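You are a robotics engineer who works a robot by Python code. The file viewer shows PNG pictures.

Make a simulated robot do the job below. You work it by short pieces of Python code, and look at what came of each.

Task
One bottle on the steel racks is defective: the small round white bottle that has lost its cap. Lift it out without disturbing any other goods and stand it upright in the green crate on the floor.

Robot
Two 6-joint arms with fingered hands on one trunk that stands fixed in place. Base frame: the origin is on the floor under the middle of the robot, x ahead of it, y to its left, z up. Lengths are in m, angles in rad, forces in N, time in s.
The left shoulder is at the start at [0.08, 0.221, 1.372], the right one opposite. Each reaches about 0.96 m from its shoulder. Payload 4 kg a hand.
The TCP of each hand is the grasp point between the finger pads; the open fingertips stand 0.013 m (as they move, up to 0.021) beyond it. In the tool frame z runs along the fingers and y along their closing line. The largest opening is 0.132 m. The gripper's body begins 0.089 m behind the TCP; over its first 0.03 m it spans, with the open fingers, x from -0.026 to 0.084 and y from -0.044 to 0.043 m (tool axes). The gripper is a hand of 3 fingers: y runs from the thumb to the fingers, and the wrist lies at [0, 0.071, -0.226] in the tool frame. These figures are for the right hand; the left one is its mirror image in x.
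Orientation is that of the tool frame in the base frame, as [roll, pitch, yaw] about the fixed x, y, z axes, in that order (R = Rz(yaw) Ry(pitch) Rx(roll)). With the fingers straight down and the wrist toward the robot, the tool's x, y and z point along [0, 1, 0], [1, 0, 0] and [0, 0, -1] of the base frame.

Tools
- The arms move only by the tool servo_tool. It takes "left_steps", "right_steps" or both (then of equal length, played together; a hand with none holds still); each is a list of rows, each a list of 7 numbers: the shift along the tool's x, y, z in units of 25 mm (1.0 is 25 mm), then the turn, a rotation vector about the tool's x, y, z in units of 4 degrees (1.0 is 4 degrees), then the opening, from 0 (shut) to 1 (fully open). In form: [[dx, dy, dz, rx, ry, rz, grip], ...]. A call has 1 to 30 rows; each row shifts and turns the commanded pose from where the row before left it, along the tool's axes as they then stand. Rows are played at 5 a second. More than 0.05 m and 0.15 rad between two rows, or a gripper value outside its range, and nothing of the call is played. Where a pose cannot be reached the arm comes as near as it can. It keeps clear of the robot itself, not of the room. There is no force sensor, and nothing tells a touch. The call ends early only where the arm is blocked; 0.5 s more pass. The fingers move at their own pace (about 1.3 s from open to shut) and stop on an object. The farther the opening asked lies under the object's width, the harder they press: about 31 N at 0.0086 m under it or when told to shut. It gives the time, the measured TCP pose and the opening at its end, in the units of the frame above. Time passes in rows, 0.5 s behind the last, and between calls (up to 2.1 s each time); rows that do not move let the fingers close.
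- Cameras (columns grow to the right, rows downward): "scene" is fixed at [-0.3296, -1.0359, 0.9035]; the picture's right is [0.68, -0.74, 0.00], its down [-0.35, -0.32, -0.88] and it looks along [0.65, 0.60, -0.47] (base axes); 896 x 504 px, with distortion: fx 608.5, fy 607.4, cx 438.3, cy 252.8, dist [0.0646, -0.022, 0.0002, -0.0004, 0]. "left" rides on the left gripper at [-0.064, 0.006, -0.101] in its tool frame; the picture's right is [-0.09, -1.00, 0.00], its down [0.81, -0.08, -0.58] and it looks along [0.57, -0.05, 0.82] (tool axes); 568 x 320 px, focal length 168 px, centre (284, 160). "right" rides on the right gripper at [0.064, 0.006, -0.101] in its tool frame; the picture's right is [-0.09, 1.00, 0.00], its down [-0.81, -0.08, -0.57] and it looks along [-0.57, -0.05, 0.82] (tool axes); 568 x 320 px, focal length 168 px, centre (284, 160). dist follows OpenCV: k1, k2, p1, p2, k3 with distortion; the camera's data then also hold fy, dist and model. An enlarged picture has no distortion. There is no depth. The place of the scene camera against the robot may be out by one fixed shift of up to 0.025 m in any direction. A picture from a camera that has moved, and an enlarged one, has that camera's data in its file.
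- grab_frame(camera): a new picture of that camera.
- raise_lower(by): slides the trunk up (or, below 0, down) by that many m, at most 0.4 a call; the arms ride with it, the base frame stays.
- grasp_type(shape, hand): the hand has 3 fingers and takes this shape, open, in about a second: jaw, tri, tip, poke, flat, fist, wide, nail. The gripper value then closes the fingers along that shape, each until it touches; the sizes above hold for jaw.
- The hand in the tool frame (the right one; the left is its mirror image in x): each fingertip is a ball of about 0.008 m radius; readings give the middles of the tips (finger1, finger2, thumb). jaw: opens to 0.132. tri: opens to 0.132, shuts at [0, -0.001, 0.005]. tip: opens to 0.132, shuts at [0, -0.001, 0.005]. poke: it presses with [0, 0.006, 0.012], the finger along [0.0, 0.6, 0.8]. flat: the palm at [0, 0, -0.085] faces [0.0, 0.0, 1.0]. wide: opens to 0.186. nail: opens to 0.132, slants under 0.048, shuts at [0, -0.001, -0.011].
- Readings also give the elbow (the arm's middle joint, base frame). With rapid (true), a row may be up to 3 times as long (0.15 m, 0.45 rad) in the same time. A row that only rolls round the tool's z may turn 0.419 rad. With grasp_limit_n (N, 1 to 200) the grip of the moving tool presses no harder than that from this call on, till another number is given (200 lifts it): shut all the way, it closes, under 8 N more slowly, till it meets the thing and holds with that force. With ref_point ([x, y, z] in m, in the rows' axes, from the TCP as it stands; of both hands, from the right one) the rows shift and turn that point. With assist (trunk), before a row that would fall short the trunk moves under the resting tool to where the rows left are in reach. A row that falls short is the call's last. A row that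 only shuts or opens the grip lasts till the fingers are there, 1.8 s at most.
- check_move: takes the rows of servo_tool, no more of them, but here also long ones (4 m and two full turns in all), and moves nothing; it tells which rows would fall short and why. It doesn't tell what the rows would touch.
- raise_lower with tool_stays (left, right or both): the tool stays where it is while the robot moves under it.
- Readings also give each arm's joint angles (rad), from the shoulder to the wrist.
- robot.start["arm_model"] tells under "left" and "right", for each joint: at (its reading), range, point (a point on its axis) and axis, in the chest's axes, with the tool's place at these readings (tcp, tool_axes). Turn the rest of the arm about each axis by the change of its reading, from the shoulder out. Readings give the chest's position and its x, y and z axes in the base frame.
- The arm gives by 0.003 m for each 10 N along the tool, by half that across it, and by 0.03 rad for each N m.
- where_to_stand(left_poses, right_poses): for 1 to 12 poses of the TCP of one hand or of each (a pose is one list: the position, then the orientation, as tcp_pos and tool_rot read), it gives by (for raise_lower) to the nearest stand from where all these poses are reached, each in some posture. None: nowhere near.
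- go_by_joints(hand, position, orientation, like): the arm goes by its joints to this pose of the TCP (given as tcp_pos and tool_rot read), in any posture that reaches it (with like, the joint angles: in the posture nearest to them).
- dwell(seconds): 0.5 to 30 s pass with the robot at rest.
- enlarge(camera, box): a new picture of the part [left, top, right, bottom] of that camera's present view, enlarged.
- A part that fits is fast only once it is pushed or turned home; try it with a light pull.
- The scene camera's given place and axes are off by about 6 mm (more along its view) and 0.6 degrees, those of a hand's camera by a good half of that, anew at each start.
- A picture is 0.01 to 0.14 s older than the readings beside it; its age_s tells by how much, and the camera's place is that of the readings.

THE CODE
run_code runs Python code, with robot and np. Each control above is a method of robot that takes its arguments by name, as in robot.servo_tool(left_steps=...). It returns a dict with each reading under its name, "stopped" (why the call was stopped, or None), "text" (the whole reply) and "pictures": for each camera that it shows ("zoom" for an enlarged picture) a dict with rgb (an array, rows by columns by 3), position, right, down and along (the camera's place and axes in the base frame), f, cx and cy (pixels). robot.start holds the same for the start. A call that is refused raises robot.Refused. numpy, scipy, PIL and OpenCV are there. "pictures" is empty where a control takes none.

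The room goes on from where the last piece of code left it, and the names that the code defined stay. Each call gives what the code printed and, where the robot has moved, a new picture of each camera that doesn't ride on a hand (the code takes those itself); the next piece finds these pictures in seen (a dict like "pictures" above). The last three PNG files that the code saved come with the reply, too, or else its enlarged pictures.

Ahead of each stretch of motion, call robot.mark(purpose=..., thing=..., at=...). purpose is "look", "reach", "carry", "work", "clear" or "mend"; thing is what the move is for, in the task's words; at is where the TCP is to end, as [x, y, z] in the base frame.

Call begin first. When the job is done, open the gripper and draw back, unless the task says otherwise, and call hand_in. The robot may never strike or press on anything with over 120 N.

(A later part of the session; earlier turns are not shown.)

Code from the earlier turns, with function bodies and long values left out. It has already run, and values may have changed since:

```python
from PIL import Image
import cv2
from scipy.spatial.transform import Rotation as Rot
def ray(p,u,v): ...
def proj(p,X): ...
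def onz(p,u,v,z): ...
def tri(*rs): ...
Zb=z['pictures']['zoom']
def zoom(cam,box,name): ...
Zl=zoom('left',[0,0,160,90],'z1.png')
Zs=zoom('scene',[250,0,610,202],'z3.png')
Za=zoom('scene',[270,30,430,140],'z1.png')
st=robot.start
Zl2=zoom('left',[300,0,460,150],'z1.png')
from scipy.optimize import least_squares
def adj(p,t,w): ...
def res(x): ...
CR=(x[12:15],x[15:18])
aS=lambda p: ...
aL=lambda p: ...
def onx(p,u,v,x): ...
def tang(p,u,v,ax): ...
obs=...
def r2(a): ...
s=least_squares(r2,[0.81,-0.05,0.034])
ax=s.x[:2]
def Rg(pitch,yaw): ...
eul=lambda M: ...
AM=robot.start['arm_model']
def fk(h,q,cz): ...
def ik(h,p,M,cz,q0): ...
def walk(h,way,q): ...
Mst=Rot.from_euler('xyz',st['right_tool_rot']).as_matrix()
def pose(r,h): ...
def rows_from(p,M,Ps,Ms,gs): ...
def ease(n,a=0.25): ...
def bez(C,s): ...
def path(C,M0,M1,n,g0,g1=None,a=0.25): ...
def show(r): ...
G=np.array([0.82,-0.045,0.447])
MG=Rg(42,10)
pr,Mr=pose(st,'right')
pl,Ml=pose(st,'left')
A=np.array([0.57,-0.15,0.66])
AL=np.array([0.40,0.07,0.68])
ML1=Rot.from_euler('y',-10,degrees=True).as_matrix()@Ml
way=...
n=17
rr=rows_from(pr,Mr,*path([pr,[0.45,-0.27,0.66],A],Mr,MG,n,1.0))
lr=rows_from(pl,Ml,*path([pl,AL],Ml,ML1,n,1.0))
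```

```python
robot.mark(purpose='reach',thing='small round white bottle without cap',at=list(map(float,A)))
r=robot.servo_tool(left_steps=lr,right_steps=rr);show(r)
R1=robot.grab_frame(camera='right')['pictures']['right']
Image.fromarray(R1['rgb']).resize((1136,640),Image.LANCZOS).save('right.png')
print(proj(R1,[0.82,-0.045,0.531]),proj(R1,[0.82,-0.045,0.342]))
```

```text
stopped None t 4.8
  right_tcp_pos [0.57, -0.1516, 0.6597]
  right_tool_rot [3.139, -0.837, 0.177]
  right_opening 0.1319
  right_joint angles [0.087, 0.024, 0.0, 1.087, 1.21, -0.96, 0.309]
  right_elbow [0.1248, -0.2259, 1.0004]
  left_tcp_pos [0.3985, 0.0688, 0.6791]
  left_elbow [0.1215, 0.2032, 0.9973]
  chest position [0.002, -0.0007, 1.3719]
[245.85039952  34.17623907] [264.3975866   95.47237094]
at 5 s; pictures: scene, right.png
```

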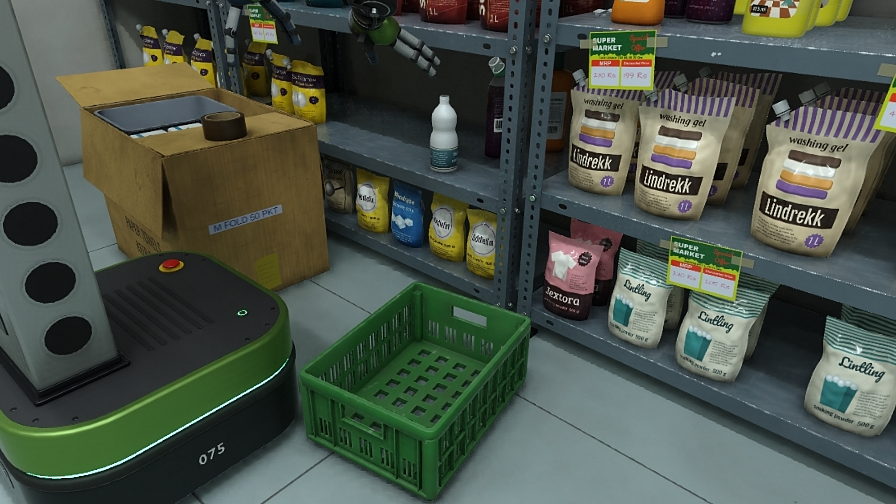

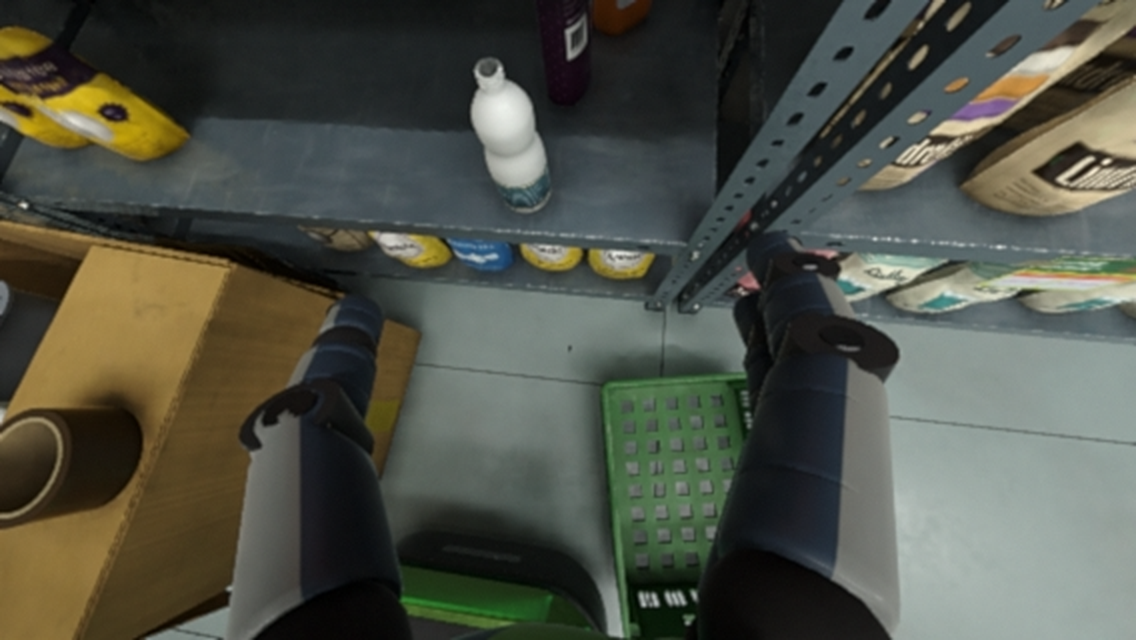

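```python
Z1=zoom('right',[210,15,310,115],'z1.png')
robot.mark(purpose='reach',thing='small round white bottle without cap',at=[0.57,-0.15,0.56])
r=robot.raise_lower(by=-0.1);show(r)
if not r['stopped']:
    r=robot.raise_lower(by=-0.4,tool_stays='right');show(r)
print(r['text'])
R2=robot.grab_frame(camera='right')['pictures']['right']
Image.fromarray(R2['rgb']).resize((1136,640),Image.LANCZOS).save('right.png')
print(proj(R2,[0.82,-0.045,0.531]),proj(R2,[0.82,-0.045,0.342]))
```

```text
stopped None t 6.6
  right_tcp_pos [0.5689, -0.1523, 0.5608]
  right_tool_rot [3.139, -0.837, 0.177]
  right_opening 0.1319
  right_joint angles [0.086, 0.024, 0.0, 1.087, 1.21, -0.96, 0.309]
  right_elbow [0.1291, -0.2269, 0.8982]
  left_tcp_pos [0.3989, 0.0698, 0.5801]
  left_elbow [0.1231, 0.2005, 0.8954]
  chest position [0.0021, -0.0006, 1.2723]
stopped None t 13.1
  right_tcp_pos [0.5697, -0.151, 0.5605]
  right_tool_rot [3.139, -0.837, 0.177]
  right_opening 0.1319
  right_joint angles [0.084, 0.07, 0.0, 2.265, 0.876, -1.648, 1.391]
  right_elbow [0.1419, -0.2251, 0.5015]
  left_tcp_pos [0.3974, 0.0706, 0.1808]
  left_elbow [0.1247, 0.2019, 0.5005]
  chest position [0.0012, -0.0004, 0.875]
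time: 13.1
left_tcp_pos: [0.3974, 0.0706, 0.1808]
left_tool_rot: [2.968, -0.001, 1.569]
left_opening: 0.1318
left_shape: jaw
left_fingertips: [[-0.0117, 0.0741, 0.0049], [0.0124, 0.0739, 0.0051], [-0.0003, -0.0748, 0.0041]]
left_joint angles: [-0.407, 0.023, 0.0, 1.41, 0.211, -1.915, 0.428]
left_elbow: [0.1247, 0.2019, 0.5005]
right_tcp_pos: [0.5697, -0.151, 0.5605]
right_tool_rot: [3.139, -0.837, 0.177]
right_opening: 0.1319
right_shape: jaw
right_fingertips: [[0.0125, 0.0743, 0.0041], [-0.0114, 0.0743, 0.0061], [0.0005, -0.0749, 0.0037]]
right_joint angles: [0.084, 0.07, 0.0, 2.265, 0.876, -1.648, 1.391]
right_elbow: [0.1419, -0.2251, 0.5015]
trunk travel left (down, up): [-0.125, 0.715]
chest position: [0.0012, -0.0004, 0.875]
chest axes: [[1.0, 0.0, -0.0018], [0.0, 1.0, 0.0003], [0.0018, -0.0003, 1.0]]
[223.09258055 -40.7377252 ] [256.87952807  70.4217912 ]
at 13 s; pictures: scene, z1.png, right.png
```

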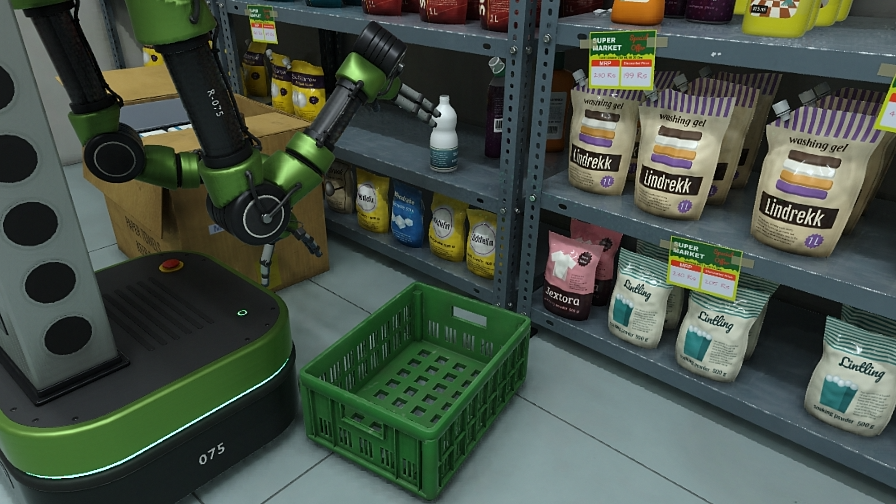

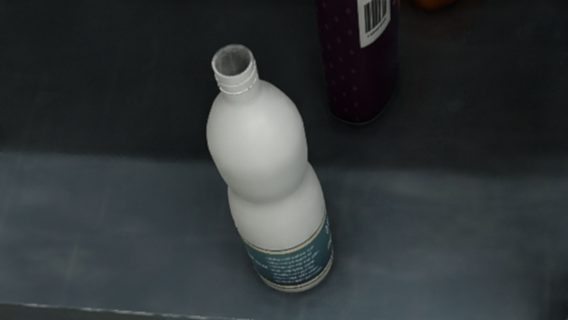

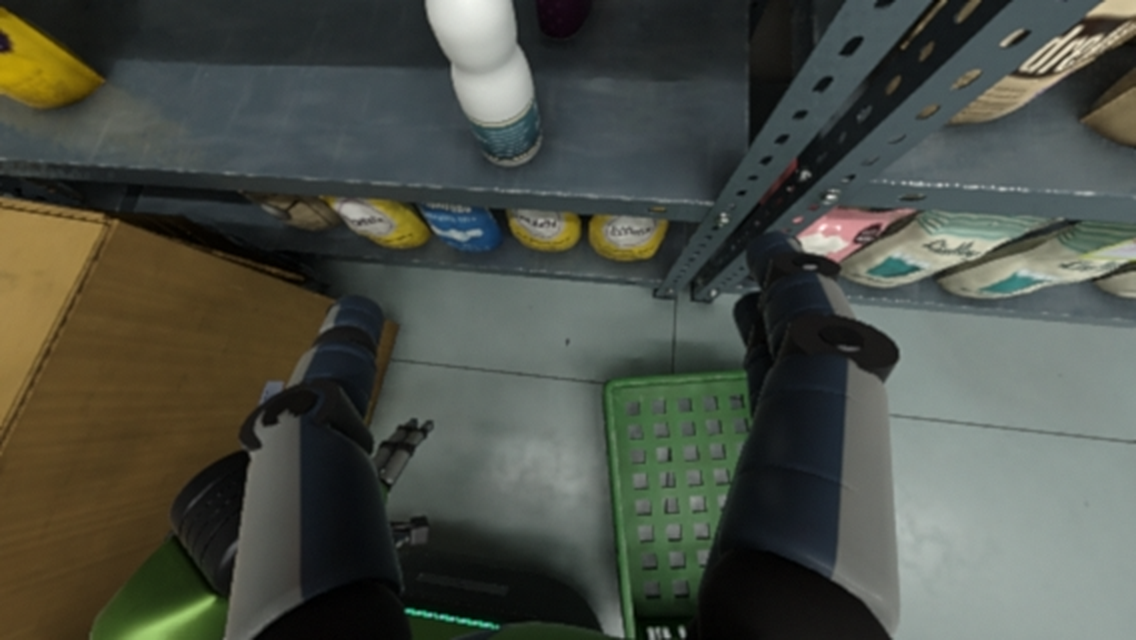

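```python
Zh=zoom('scene',[320,0,530,140],'z1.png')
Z2=zoom('right',[200,0,320,100],'z2.png')
def adjh(p,C,Mnow,M0):
    D=Mnow@M0.T
    return adj(p,D@C[0],D@C[1])
Mnow=pose(r,'right')[1]
aR=lambda p:adjh(p,CR,Mnow,Mst)
print('mouth',tri(ray(aR(Z1),233,61),ray(aS(Zb),445.5,109)),tri(ray(Z1,233,61),ray(aS(Zb),445.5,109)))
for nm,f in (('adj',aR),('raw',lambda p:p)):
    obs=[(aS(Zb),384,340),(aS(Zb),502,340),(aS(Zb),385,400),(aS(Zb),501,400),(f(Z1),242,240),(f(Z1),327,213),(f(R2),470/2,120/2),(f(R2),536/2,102/2)]
    s=least_squares(r2,[0.81,-0.05,0.034]);print(nm,s.x,np.round(r2(s.x),4))
im=Zh['rgb'].copy();p,M=pose(r,'right')
for t in [(0,0,0),(0.064,0.006,-0.101),(0,0.071,-0.226),(0.084,0,-0.089),(0.084,0,-0.119)]+[tuple(t) for t in r['right_fingertips']]:
    u=proj(aS(Zh),p+M@np.array(t));cv2.circle(im,(int(u[0]),int(u[1])),4,(255,0,0),-1)
Image.fromarray(im).save('z1.png')
```

```text
mouth (array([ 0.8222989 , -0.04446662,  0.53178657]), [np.float64(0.0009859843494788862), np.float64(0.0009859843494789962)]) (array([ 0.82251967, -0.04168947,  0.53018484]), [np.float64(0.0012409980142489053), np.float64(0.0012409980142488721)])
adj [ 0.81527337 -0.04913643  0.03557581] [ 0.0007  0.0002  0.0002  0.0003  0.0008 -0.0004 -0.0017 -0.0001]
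raw [ 0.8250444  -0.04029124  0.03658254] [-0.0002 -0.0003 -0.0007 -0.0002  0.002  -0.     -0.0011  0.0005]
at 13 s; pictures: z2.png, z1.png
```

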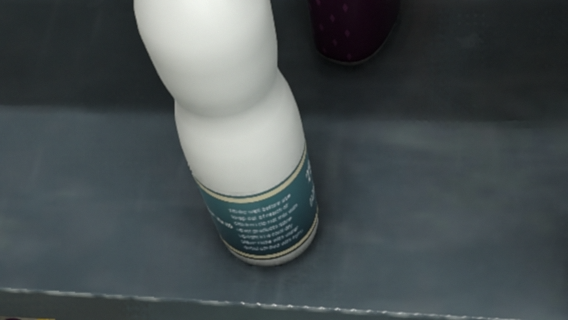

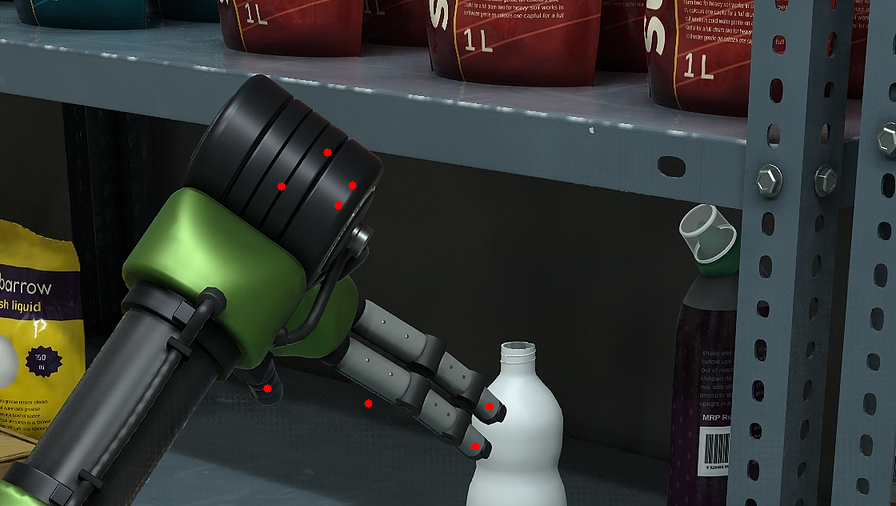

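```python
G=np.array([0.819,-0.045,0.449])
p,M=pose(r,'right')
rr=rows_from(p,M,*path([p,[0.64,-0.085,0.47],[0.71,-0.064,0.452],G],M,MG,14,1.0,a=0.35))
print(np.abs(np.array(rr)).max(0))
c=robot.check_move(right_steps=rr);print(c['text'])
if 'every row is in reach' in c['text']:
    robot.mark(purpose='reach',thing='small round white bottle without cap',at=list(map(float,G)))
    r=robot.servo_tool(right_steps=rr);show(r)
    R3=robot.grab_frame(camera='right')['pictures']['right']
    Image.fromarray(R3['rgb']).resize((1136,640),Image.LANCZOS).save('right.png')
    Zh=zoom('scene',[340,40,540,190],'z1.png')
```

```text
[6.95658245e-01 4.19044445e-01 1.26894704e+00 1.19583595e-03
 1.18956347e-03 2.60050535e-03 1.00000000e+00]
every row is in reach
right fingertips at the last pose, as now bent (base frame): [[0.844, -0.116, 0.454], [0.828, -0.119, 0.436], [0.81, 0.029, 0.446]]
stopped None t 16.2
  right_tcp_pos [0.8181, -0.0451, 0.4488]
  right_tool_rot [3.139, -0.837, 0.176]
  right_opening 0.1319
  right_joint angles [-0.133, 0.609, 0.0, 1.11, 0.846, -1.093, 1.051]
  right_elbow [0.3231, -0.1875, 0.5877]
  left_tcp_pos [0.3986, 0.0702, 0.1801]
  left_elbow [0.1226, 0.204, 0.5013]
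  chest position [0.002, -0.0006, 0.8737]
at 16 s; pictures: scene, right.png, z1.png
```

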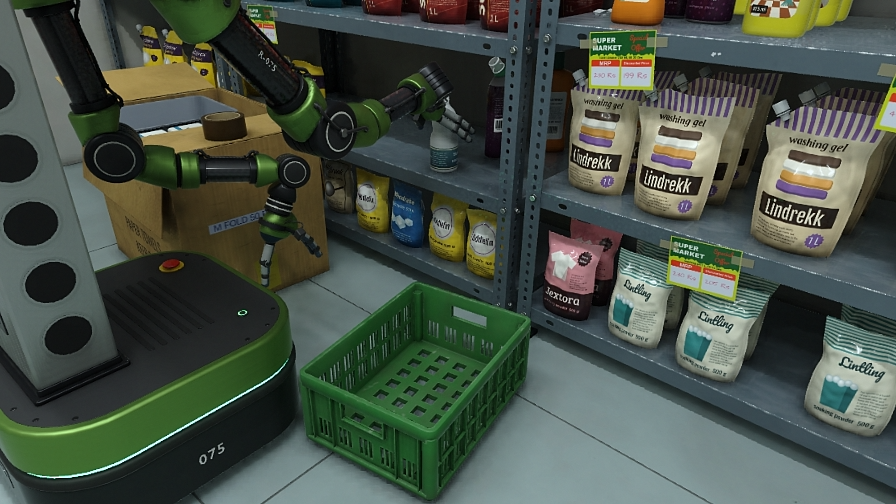

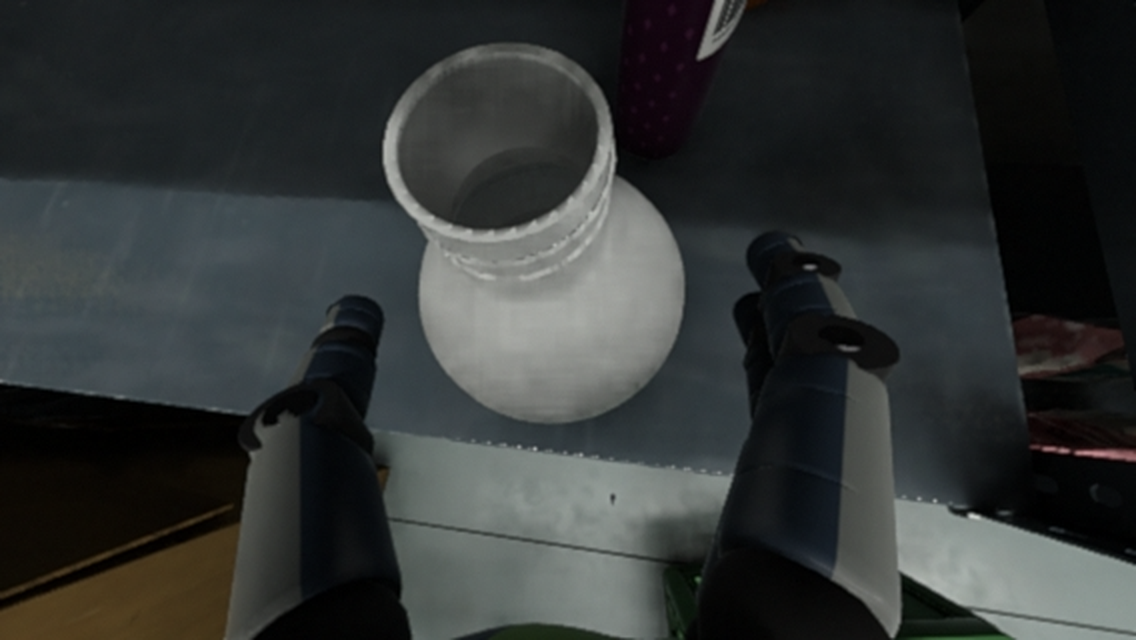

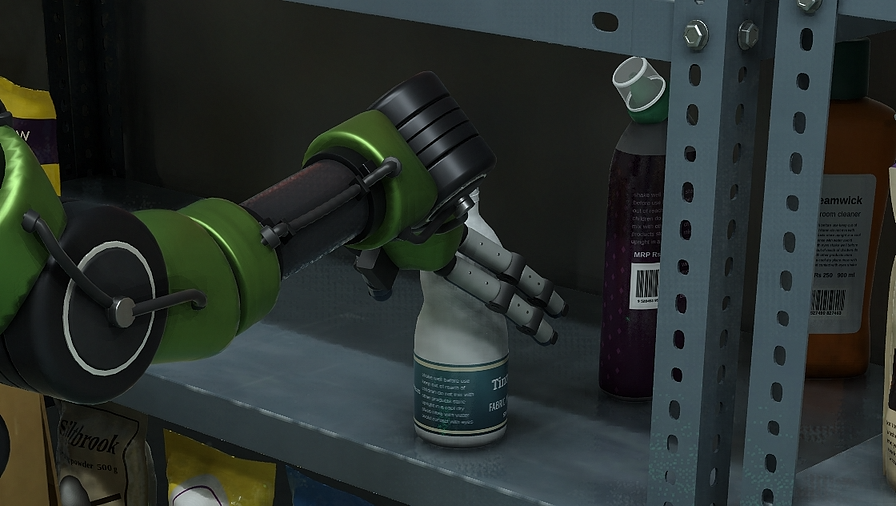

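```python
p,M=pose(r,'right')
def circ(P,uvs,z):
    Q=np.array([onz(P,u/2,v/2,z)[:2] for u,v in uvs])
    s=least_squares(lambda a:np.linalg.norm(Q-a[:2],axis=1)-a[2],np.r_[Q.mean(0),0.01]);return s.x.round(4),np.abs(s.fun).max().round(4)
rim=[(384,150),(510,43),(612,130),(480,240),(430,68),(585,72)]
def sph(P,uvs,z):
    def f(a):
        X=np.r_[a[:2],z];o=[]
        for u,v in uvs:
            c,d=ray(P,u/2,v/2);o.append(np.linalg.norm(np.cross(X-c,d))-a[2])
        return o
    s=least_squares(f,[0.82,-0.045,0.03]);return s.x.round(4),np.abs(s.fun).max().round(4)
for P in (R3,adjh(R3,CR,M,Mst)):
    print(circ(P,rim,0.531),sph(P,[(419,290),(685,280),(552,423),(460,388),(648,378),(650,200)],0.481))
    print([ (proj(P,p+M@np.array(t))*2).round() for t in r['right_fingertips']])
print(p)
```

```text
(array([ 0.8173, -0.0414,  0.0137]), np.float64(0.0001)) (array([ 0.8131, -0.0433,  0.0322]), np.float64(0.0004))
[array([789., 251.]), array([768., 308.]), array([372., 316.])]
(array([ 0.82  , -0.0435,  0.0139]), np.float64(0.0001)) (array([ 0.8157, -0.0456,  0.0324]), np.float64(0.0004))
[array([780., 258.]), array([761., 314.]), array([364., 323.])]
[ 0.8181 -0.0451  0.4488]
at 16 s; pictures: none, as the robot has not moved
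```

```python
robot.mark(purpose='reach',thing='small round white bottle without cap',at=list(map(float,G)))
r=robot.servo_tool(right_steps=[[0,0,0,0,0,0,0.0]],grasp_limit_n=20);show(r);print(r['right_fingertips'])
R4=robot.grab_frame(camera='right')['pictures']['right']
Image.fromarray(R4['rgb']).resize((1136,640),Image.LANCZOS).save('right.png')
Zh2=zoom('scene',[340,40,540,190],'z1.png')
```

```text
stopped None t 19.8
  right_tcp_pos [0.8182, -0.0442, 0.4493]
  right_tool_rot [3.139, -0.837, 0.177]
  right_opening 0.0512
  right_joint angles [-0.133, 0.609, 0.0, 1.11, 0.846, -1.093, 1.051]
  right_elbow [0.3227, -0.1872, 0.5902]
  left_tcp_pos [0.3987, 0.0702, 0.1801]
  left_elbow [0.1226, 0.204, 0.5013]
  chest position [0.0021, -0.0006, 0.8737]
[[0.0112, 0.032, 0.0047], [-0.0122, 0.0408, 0.0046], [0.0003, -0.0309, 0.0029]]
at 20 s; pictures: scene, right.png, z1.png
```

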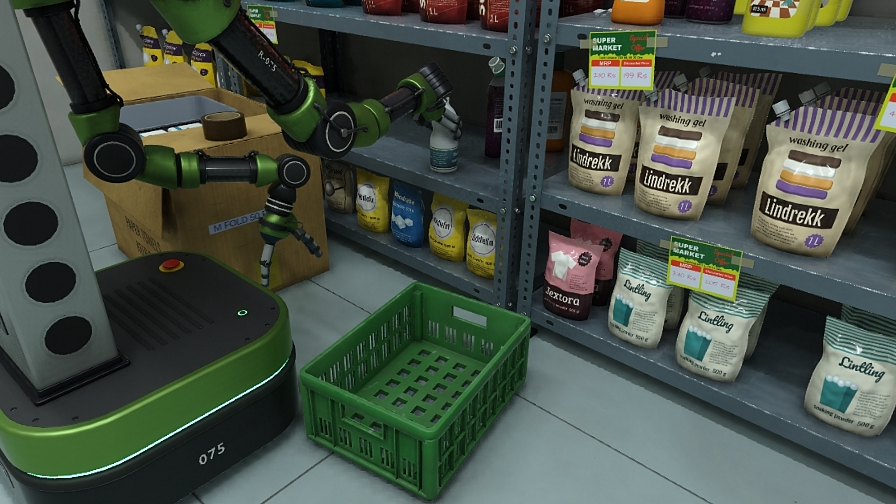

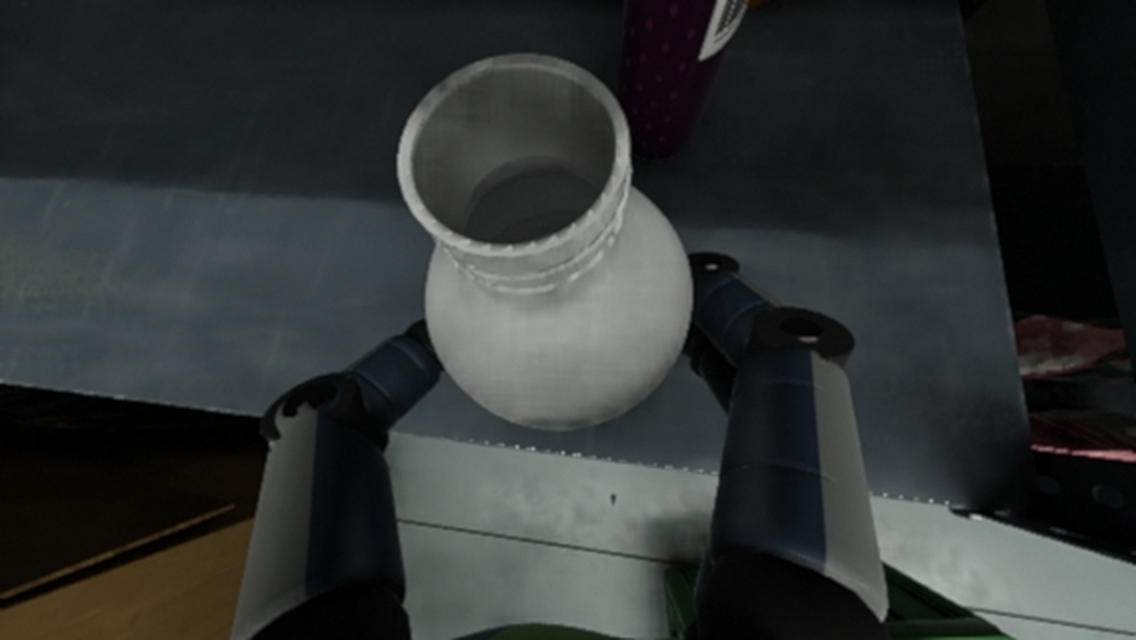

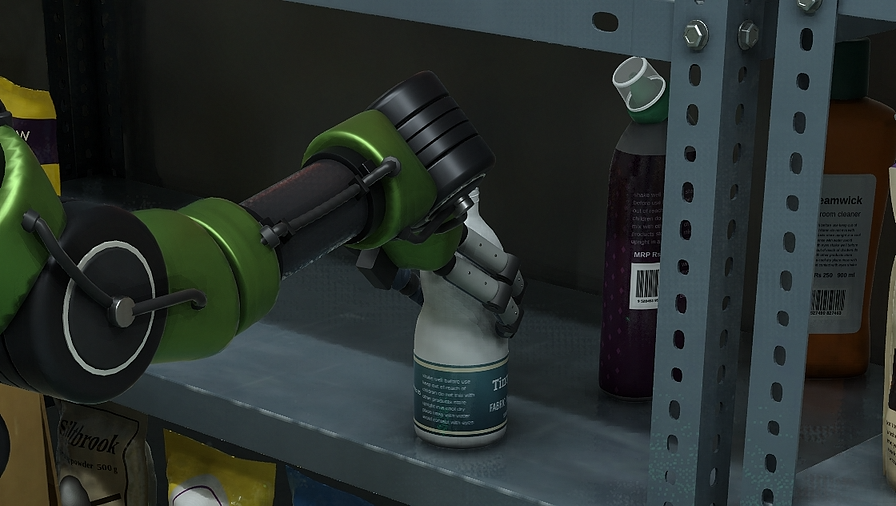

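```python
p,M=pose(r,'right');Pgrasp=p.copy()
B=p+np.array([-0.025,-0.004,0.025])
rr=rows_from(p,M,*path([p,p+[0,0,0.022],B],M,M,5,0.0,a=0.4))
robot.mark(purpose='carry',thing='small round white bottle without cap',at=list(map(float,B)))
r=robot.servo_tool(right_steps=rr);show(r);print(r['right_fingertips'])
R5=robot.grab_frame(camera='right')['pictures']['right']
Image.fromarray(R5['rgb']).resize((1136,640),Image.LANCZOS).save('right.png')
Zh3=zoom('scene',[340,40,540,190],'z1.png')
```

```text
stopped None t 21.4
  right_tcp_pos [0.7929, -0.0492, 0.4735]
  right_tool_rot [3.136, -0.838, 0.178]
  right_opening 0.0177
  right_joint angles [-0.131, 0.538, 0.0, 1.304, 0.805, -1.175, 1.148]
  right_elbow [0.3027, -0.1908, 0.5712]
  left_tcp_pos [0.3986, 0.0702, 0.1801]
  left_elbow [0.1226, 0.204, 0.5013]
  chest position [0.0018, -0.0007, 0.8737]
[[0.0124, 0.0098, 0.0032], [-0.0116, 0.0186, 0.0031], [0.0004, -0.0084, 0.0007]]
at 22 s; pictures: scene, right.png, z1.png
```

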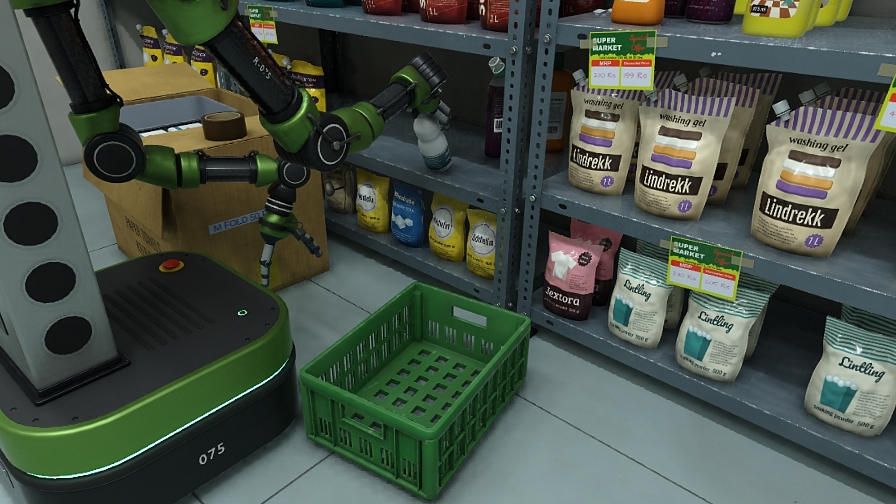

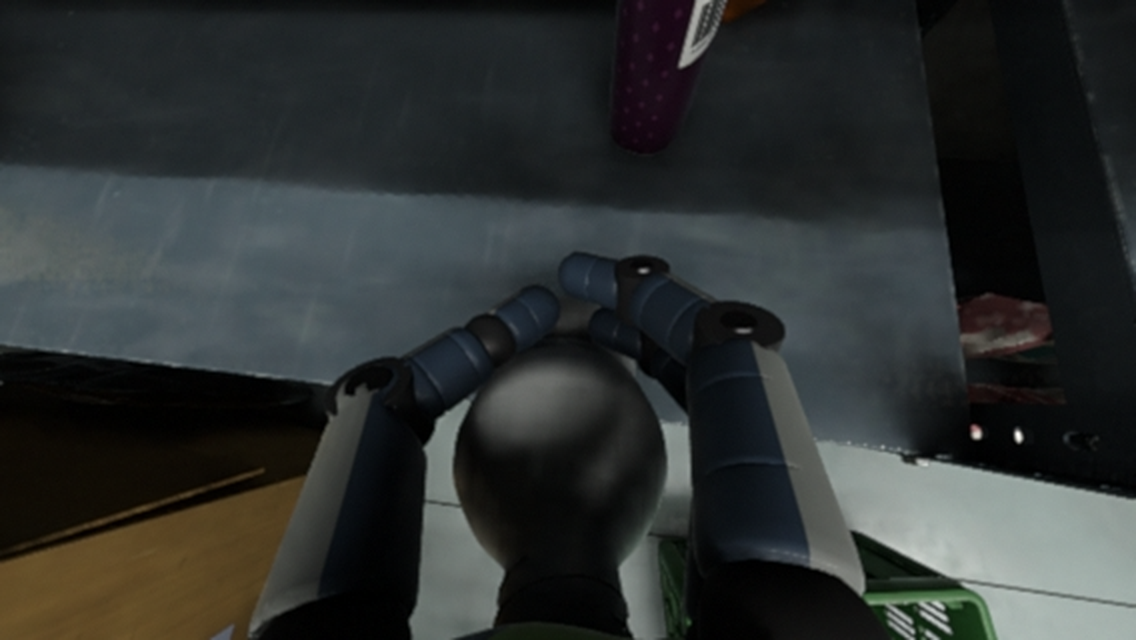

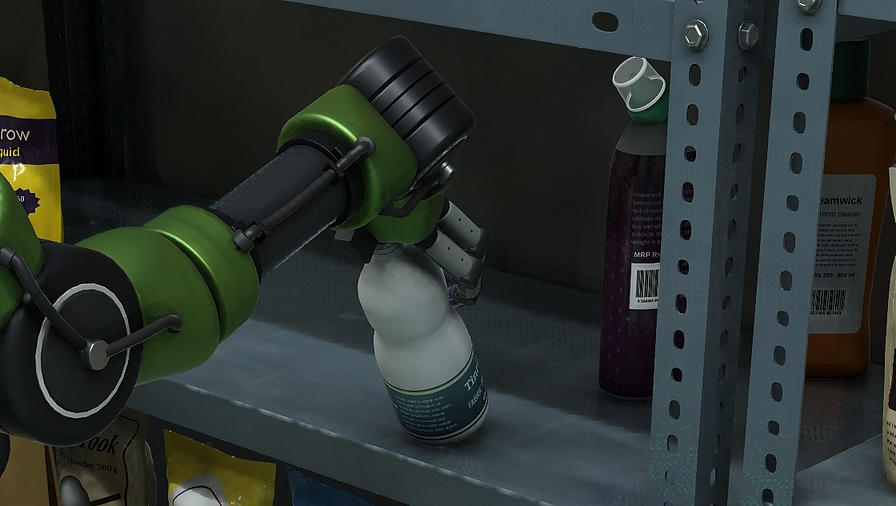

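```python
Zk=zoom('scene',[385,85,485,185],'z1.png')
Z6=zoom('right',[170,110,410,320],'z2.png')
Lk=robot.grab_frame(camera='left')['pictures']['left']
Image.fromarray(Lk['rgb']).resize((1136,640),Image.LANCZOS).save('z3.png')
```

```text
at 23 s; pictures: z1.png, z2.png, z3.png
```

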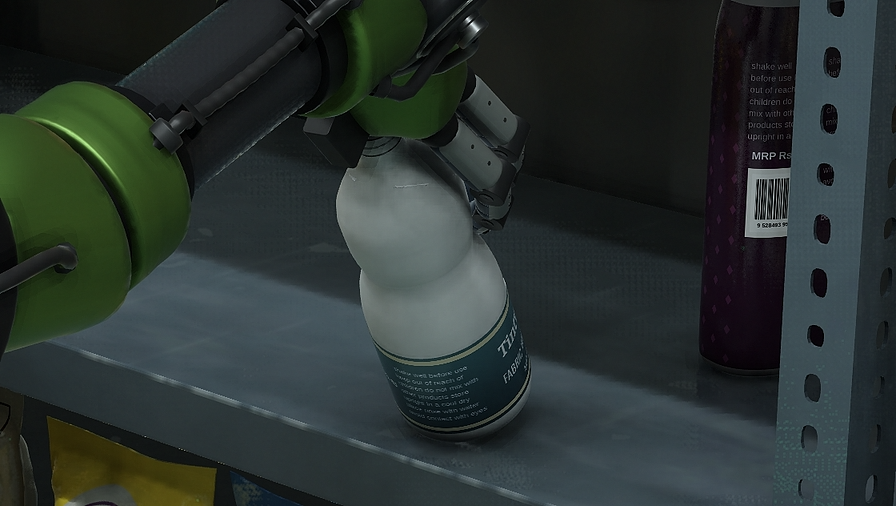

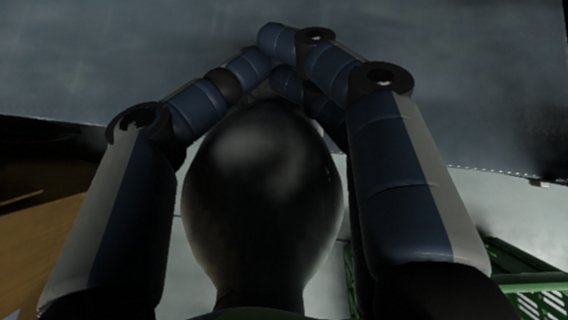

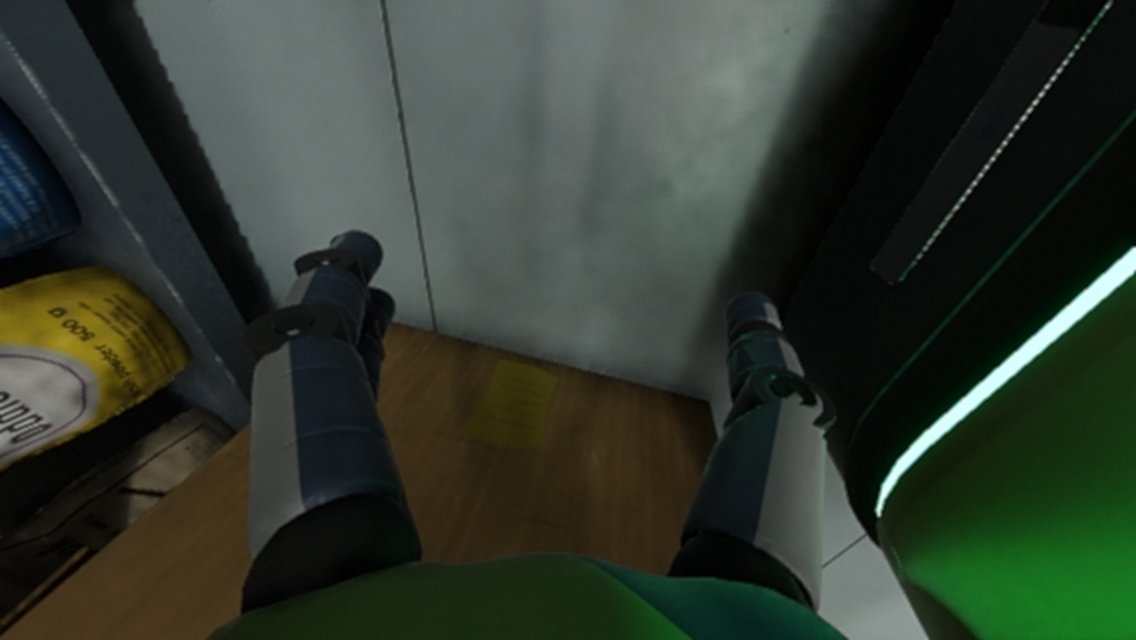

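```python
ax0=np.array([0.818,-0.046]);ZB=0.343
prof=[]
for uv in [(426,111),(426,138),(415,152),(402,169),(394,183),(391,198),(392,225),(396,250),(391,266),(386,286),(384,315),(384,360),(386,400),(388,412)]:
    d,zz=tang(aS(Zb),*uv,ax0);d0,_=tang(aS(Zb),445 if uv[1]<200 else 443.5,uv[1],ax0);prof.append((zz-ZB,abs(d-d0)))
prof=np.array(prof[::-1]);print(prof.round(4))
PH=np.r_[0,0.004,0.01,prof[2:,0]];PR=np.r_[0.029,0.033,0.0348,prof[2:,1]]
from scipy.spatial import cKDTree
hh=np.linspace(0,PH[-1],190);rrp=np.interp(hh,PH,PR)
def sd_ray(o,d,b,a):
    t0=(b+a*0.1-o)@d;t=t0+np.linspace(-0.14,0.14,281);X=o+t[:,None]*d-b
    h=X@a;rad=np.linalg.norm(X-h[:,None]*a,axis=1)
    dist,_=TREE.query(np.c_[h,rad]);ins=(h>0)&(h<PH[-1])&(rad<np.interp(h,PH,PR))
    return np.where(ins,-dist,dist).min()
outl=np.r_[np.c_[hh,rrp],np.c_[np.zeros(30),np.linspace(0,PR[0],30)],np.c_[np.full(12,PH[-1]),np.linspace(0,PR[-1],12)]];TREE=cKDTree(outl)
def axis(v):a=np.array([v[3],v[4],1.]);return a/np.linalg.norm(a)
def fitb(ob,x0):
    rs=[ray(P,*uv) for P,uvs in ob for uv in uvs]
    f=lambda v:[sd_ray(o,d,v[:3],axis(v)) for o,d in rs]
    s=least_squares(f,x0,diff_step=None,x_scale=[.01,.01,.01,.1,.1],jac=lambda v:np.array([(np.array(f(v+e))-np.array(f(v-e)))/(2*e.sum()) for e in np.diag([1e-3]*3+[1e-2]*2)]).T)
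    return s.x[:3],axis(s.x),s.fun
p,M=pose(r,'right')
ob=[(aS(Zk),[(337,205),(345,175),(345,240),(360,268),(360,295),(372,340),(398,405),(410,425),(460,441),(500,431),(527,398),(532,372),(520,325),(508,290),(490,252)]),
    (adjh(Z6,CR,M,Mst),[(181,195),(190,160),(215,122),(262,99),(343,195),(330,152),(300,113),(195,255),(327,252),(215,300),(304,300)])]
b,a,f=fitb(ob,np.array([0.81,-0.045,0.355,-0.4,0.]))
print(b,a,np.degrees(np.arccos(a[2])),np.round(f,4))
print('lowest',min(b[2]+h*a[2]-q*np.sqrt(1-a[2]**2) for h,q in zip(PH,PR)))
for h in (0,0.07,0.105,0.139,0.189):print(h,(b+a*h).round(4),(M.T@(b+a*h-p)).round(4))
```

```text
[[0.0018 0.0345]
 [0.0097 0.0356]
 [0.0356 0.0366]
 [0.0642 0.0363]
 [0.0824 0.0349]
 [0.0948 0.0317]
 [0.1047 0.0286]
 [0.12   0.0309]
 [0.1364 0.0322]
 [0.1454 0.0303]
 [0.1538 0.0255]
 [0.1639 0.0177]
 [0.1722 0.0112]
 [0.1881 0.0112]]
[ 0.78984518 -0.05151151  0.35723561] [-0.3491331  -0.02063571  0.9368459 ] 20.471560567532375 [ 0.0002 -0.0036  0.0028 -0.0009 -0.001  -0.0021 -0.0045 -0.005  -0.003
 -0.0007  0.001   0.0038  0.0022  0.0009 -0.0008 -0.0009  0.0002  0.0025
 -0.0156 -0.0033 -0.0031 -0.021  -0.0017 -0.0038 -0.0043  0.0005]
lowest 0.34709307699218805
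0 [ 0.7898 -0.0515  0.3572] [-0.0887  0.0013  0.0752]
0.07 [ 0.7654 -0.053   0.4228] [-0.0562 -0.0012  0.0133]
0.105 [ 0.7532 -0.0537  0.4556] [-0.04   -0.0025 -0.0177]
0.139 [ 0.7413 -0.0544  0.4875] [-0.0242 -0.0038 -0.0478]
0.189 [ 0.7239 -0.0554  0.5343] [-0.001  -0.0056 -0.092 ]
at 23 s; pictures: none, as the robot has not moved
```

```python
def bright(P,g=0.5,k=1):
    im=(255*(P['rgb']/255.)**g).astype(np.uint8)
    return cv2.resize(im,None,fx=k,fy=k,interpolation=cv2.INTER_CUBIC) if k!=1 else im
def overlay(P,b,a,im,k=1):
    e1=np.cross(a,[0,1,0]);e1/=np.linalg.norm(e1);e2=np.cross(a,e1);m=np.zeros(im.shape[:2],np.uint8);th=np.linspace(0,2*np.pi,48)
    for h,q in zip(hh,rrp):
        U=np.array([proj(P,b+a*h+q*(np.cos(t)*e1+np.sin(t)*e2)) for t in th])*k
        cv2.fillPoly(m,[np.clip(U,-5000,5000).astype(np.int32)],255)
    cs,_=cv2.findContours(m,cv2.RETR_EXTERNAL,cv2.CHAIN_APPROX_NONE);im=im.copy();cv2.drawContours(im,cs,-1,(255,0,0),1);return im
Zk2=zoom('scene',[385,85,485,185],'z1.png')
print('still?',np.abs(Zk2['rgb'].astype(int)-Zk['rgb']).mean())
ob[1]=(ob[1][0],[(181,195),(343,195),(195,255),(327,252),(215,300),(304,300)])
b,a,f=fitb(ob,np.array([0.80,-0.045,0.355,-0.45,0.]))
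print(b,a,np.degrees(np.arccos(a[2])),np.round(f,4))
Image.fromarray(overlay(aS(Zk),b,a,bright(Zk,.6))).save('z1.png')
Image.fromarray(overlay(ob[1][0],b,a,bright(Z6,.45,2),2)).save('z2.png')
Image.fromarray(bright(R5,.45,2)).save('z3.png')
```

```text
still? 0.7954280773574252
[ 0.80593109 -0.04118696  0.35674724] [-0.4625446  -0.08852958  0.88216495] 28.095366418222294 [-0.0008 -0.0013  0.0002  0.0003  0.0005 -0.0005 -0.0005  0.0002 -0.0008
  0.001  -0.0001  0.0008  0.0001 -0.0004 -0.0007  0.0011 -0.0007  0.0017
 -0.0005 -0.0007  0.001 ]
at 23 s; pictures: z1.png, z2.png, z3.png
```

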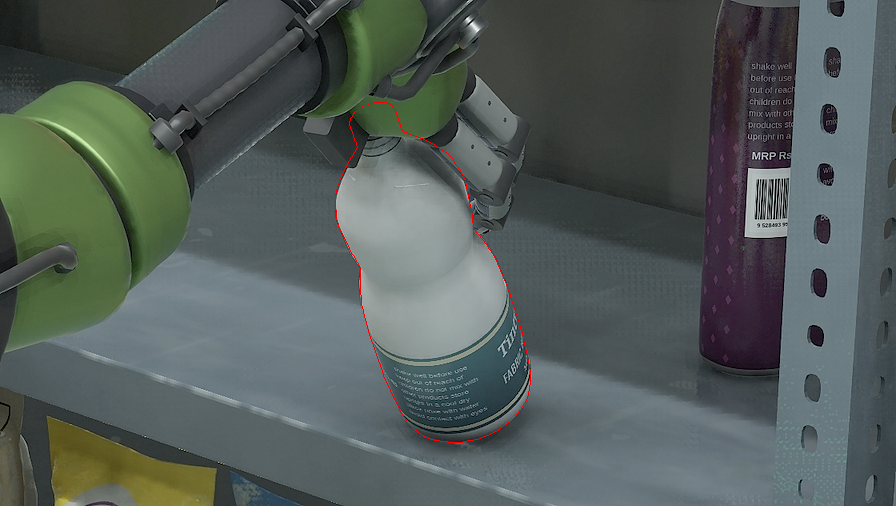

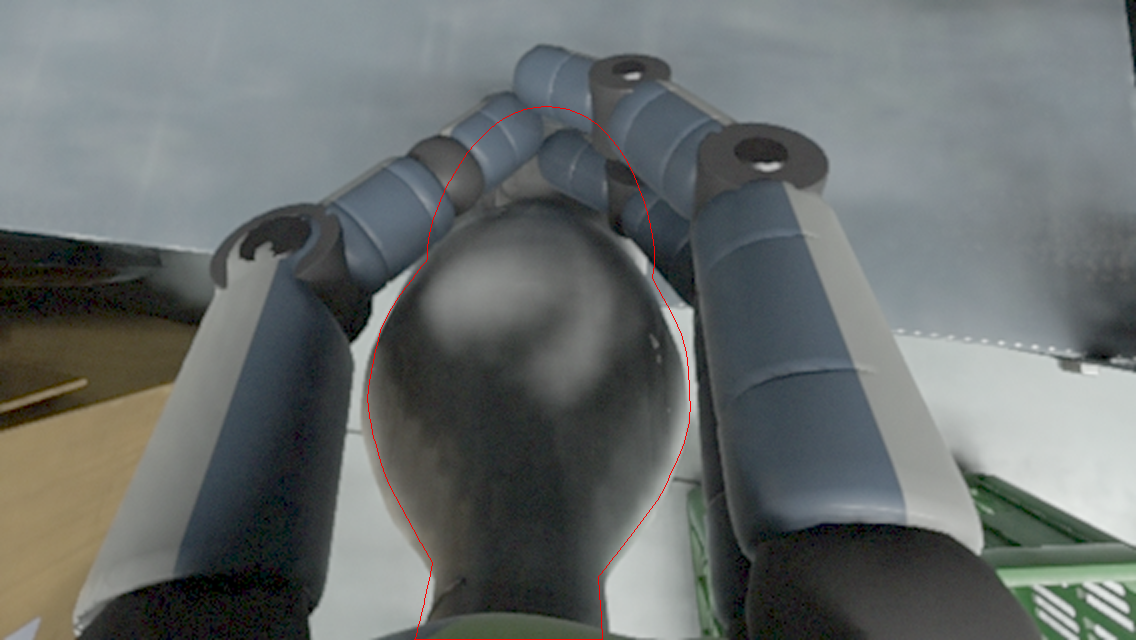

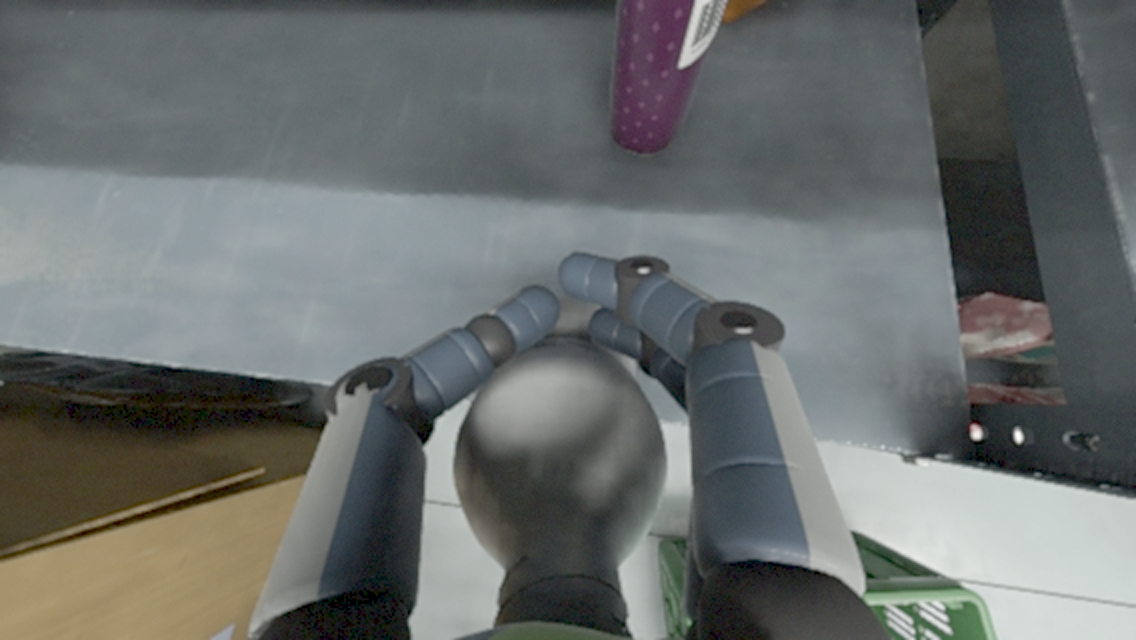

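```python
p,M=pose(r,'right');Pm,Mm=p.copy(),M.copy();b1,a1=b.copy(),a.copy()
for h in (0,0.07,0.105,0.137,0.188):print(h,(b+a*h).round(4),(M.T@(b+a*h-p)).round(4))
def tool_pt(P,p,M,u,v,x):
    o,d=ray(P,u,v);o=M.T@(o-p);d=M.T@d;return (o+d*(x-o[0])/d[0]).round(4)
P6=adjh(Z6,CR,M,Mst)
print('closed')
for nm,uv,x_ in [('th tip',(510,125),0),('th j2',(447,175),0),('th j1',(305,285),0),('th j1 pin',(275,235),0.012),('th prox',(205,600),0),('th inner',(348,400),0),('th inner',(320,600),0),('th mid inner',(420,258),0),('th mid inner',(372,295),0),
   ('f1 tip',(548,78),.012),('f1 j2 pin',(628,70),.023),('f1 j1 pin',(762,152),.024),('f1 prox',(850,560),.012),('f1 inner',(722,500),.012),('f1 inner',(695,260),.012),('f1 mid inner',(650,180),.012),('palm top',(520,613),0.018)]:
    print(nm,tool_pt(P6,p,M,uv[0]/2,uv[1]/2,x_))
# side view of the hand from the start picture
ps,Ms=pose(st,'right')
im=bright(Za,.6)
for t in [(0,0,-0.085),(-0.026,0,-0.089),(0.026,0,-0.089),(0,0.044,-0.089),(0,-0.044,-0.089),(-0.026,0,-0.119),(0.064,0.006,-0.101)]:
    u=proj(aS(Za),ps+Ms@np.array(t));cv2.circle(im,(int(u[0]),int(u[1])),3,(255,0,0),-1);cv2.putText(im,str(t),(int(u[0])+4,int(u[1])),0,0.35,(255,255,0))
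Image.fromarray(im).save('z1.png')
Zk3=zoom('scene',[400,45,470,135],'z2.png');im=bright(Zk3,.55)
for t in [(0,0,-0.085),(-0.026,0,-0.089),(0,0.044,-0.089),(0,-0.044,-0.089),(-0.026,0,-0.119),(0,0.071,-0.226)]:
    u=proj(aS(Zk3),p+M@np.array(t));cv2.circle(im,(int(u[0]),int(u[1])),3,(255,0,0),-1);cv2.putText(im,str(t),(int(u[0])+4,int(u[1])),0,0.35,(255,255,0))
Image.fromarray(overlay(aS(Zk3),b,a,im)).save('z2.png')
```

```text
0 [ 0.8059 -0.0412  0.3567] [-0.0773 -0.0061  0.0887]
0.07 [ 0.7736 -0.0474  0.4185] [-0.0534 -0.0053  0.0228]
0.105 [ 0.7574 -0.0505  0.4494] [-0.0415 -0.005  -0.0101]
0.137 [ 0.7426 -0.0533  0.4776] [-0.0306 -0.0046 -0.0401]
0.188 [ 0.719  -0.0578  0.5226] [-0.0132 -0.0041 -0.0881]
closed
th tip [ 0.     -0.0079  0.0114]
th j2 [ 0.     -0.0209 -0.0078]
th j1 [ 0.     -0.0418 -0.0374]
th j1 pin [ 0.012  -0.0425 -0.037 ]
th prox [ 0.     -0.0353 -0.0813]
th inner [ 0.     -0.0267 -0.0594]
th inner [ 0.     -0.0224 -0.0816]
th mid inner [ 0.     -0.0218 -0.0327]
th mid inner [ 0.     -0.0286 -0.0407]
f1 tip [0.012  0.0029 0.0119]
f1 j2 pin [ 0.023   0.0194 -0.0095]
f1 j1 pin [ 0.024   0.0341 -0.0403]
f1 prox [ 0.012   0.0289 -0.0832]
f1 inner [ 0.012   0.0194 -0.0783]
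f1 inner [ 0.012   0.0238 -0.0484]
f1 mid inner [ 0.012   0.0205 -0.0298]
palm top [ 0.018   0.0015 -0.0874]
at 23 s; pictures: z1.png, z2.png
```

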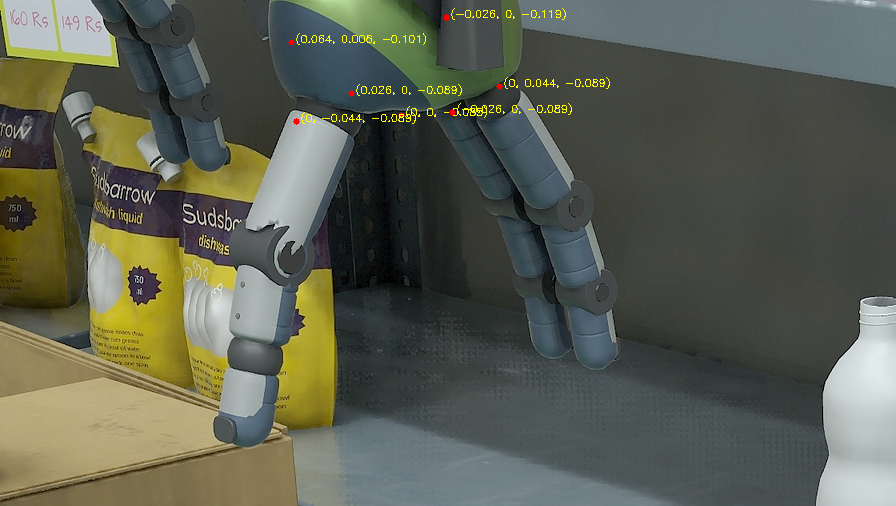

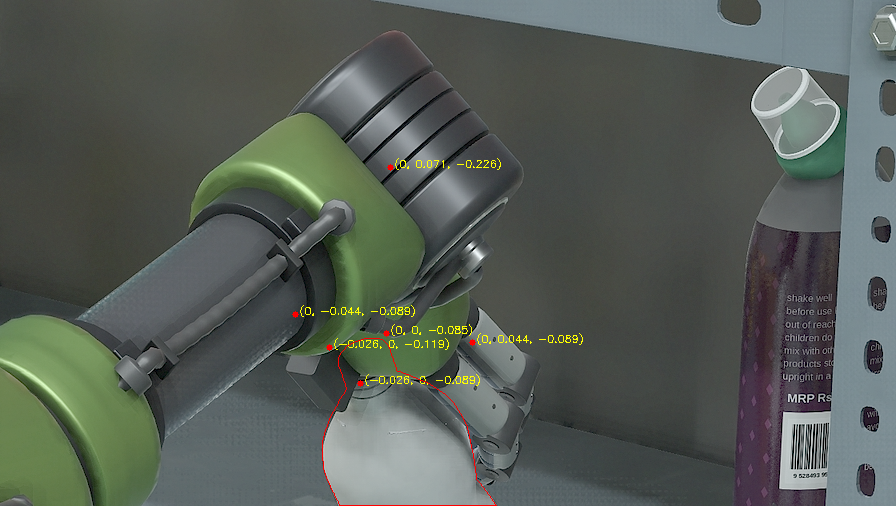

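```python
U=np.array([np.cos(np.radians(10.5)),np.sin(np.radians(10.5)),0])
p,M=pose(r,'right')
T1=p+0.032*U+[0,0,0.0045]
rr=rows_from(p,M,*path([p,p+0.016*U+[0,0,0.0035],T1],M,M,8,0.0,a=0.3))
robot.mark(purpose='mend',thing='small round white bottle without cap',at=list(map(float,T1)))
r=robot.servo_tool(right_steps=rr);show(r);print(r['right_fingertips'])
def look():
    global Rn,Zn
    Rn=robot.grab_frame(camera='right')['pictures']['right']
    Image.fromarray(bright(Rn,.6,2)).save('right.png')
    Zn=zoom('scene',[385,65,505,185],'z1.png');Image.fromarray(bright(Zn,.7)).save('z1.png')
look()
```

```text
stopped None t 24.7
  right_tcp_pos [0.8253, -0.0437, 0.481]
  right_tool_rot [-3.137, -0.832, 0.17]
  right_opening 0.0
  right_joint angles [-0.131, 0.642, 0.0, 1.148, 0.824, -1.143, 1.114]
  right_elbow [0.3318, -0.1861, 0.5988]
  left_tcp_pos [0.3986, 0.0701, 0.1802]
  left_elbow [0.1241, 0.2026, 0.5017]
  chest position [0.0016, -0.0006, 0.8737]
[[0.0116, 0.0016, 0.0042], [-0.0122, 0.0034, 0.0031], [0.0003, -0.0011, 0.0009]]
at 25 s; pictures: scene, right.png, z1.png
```

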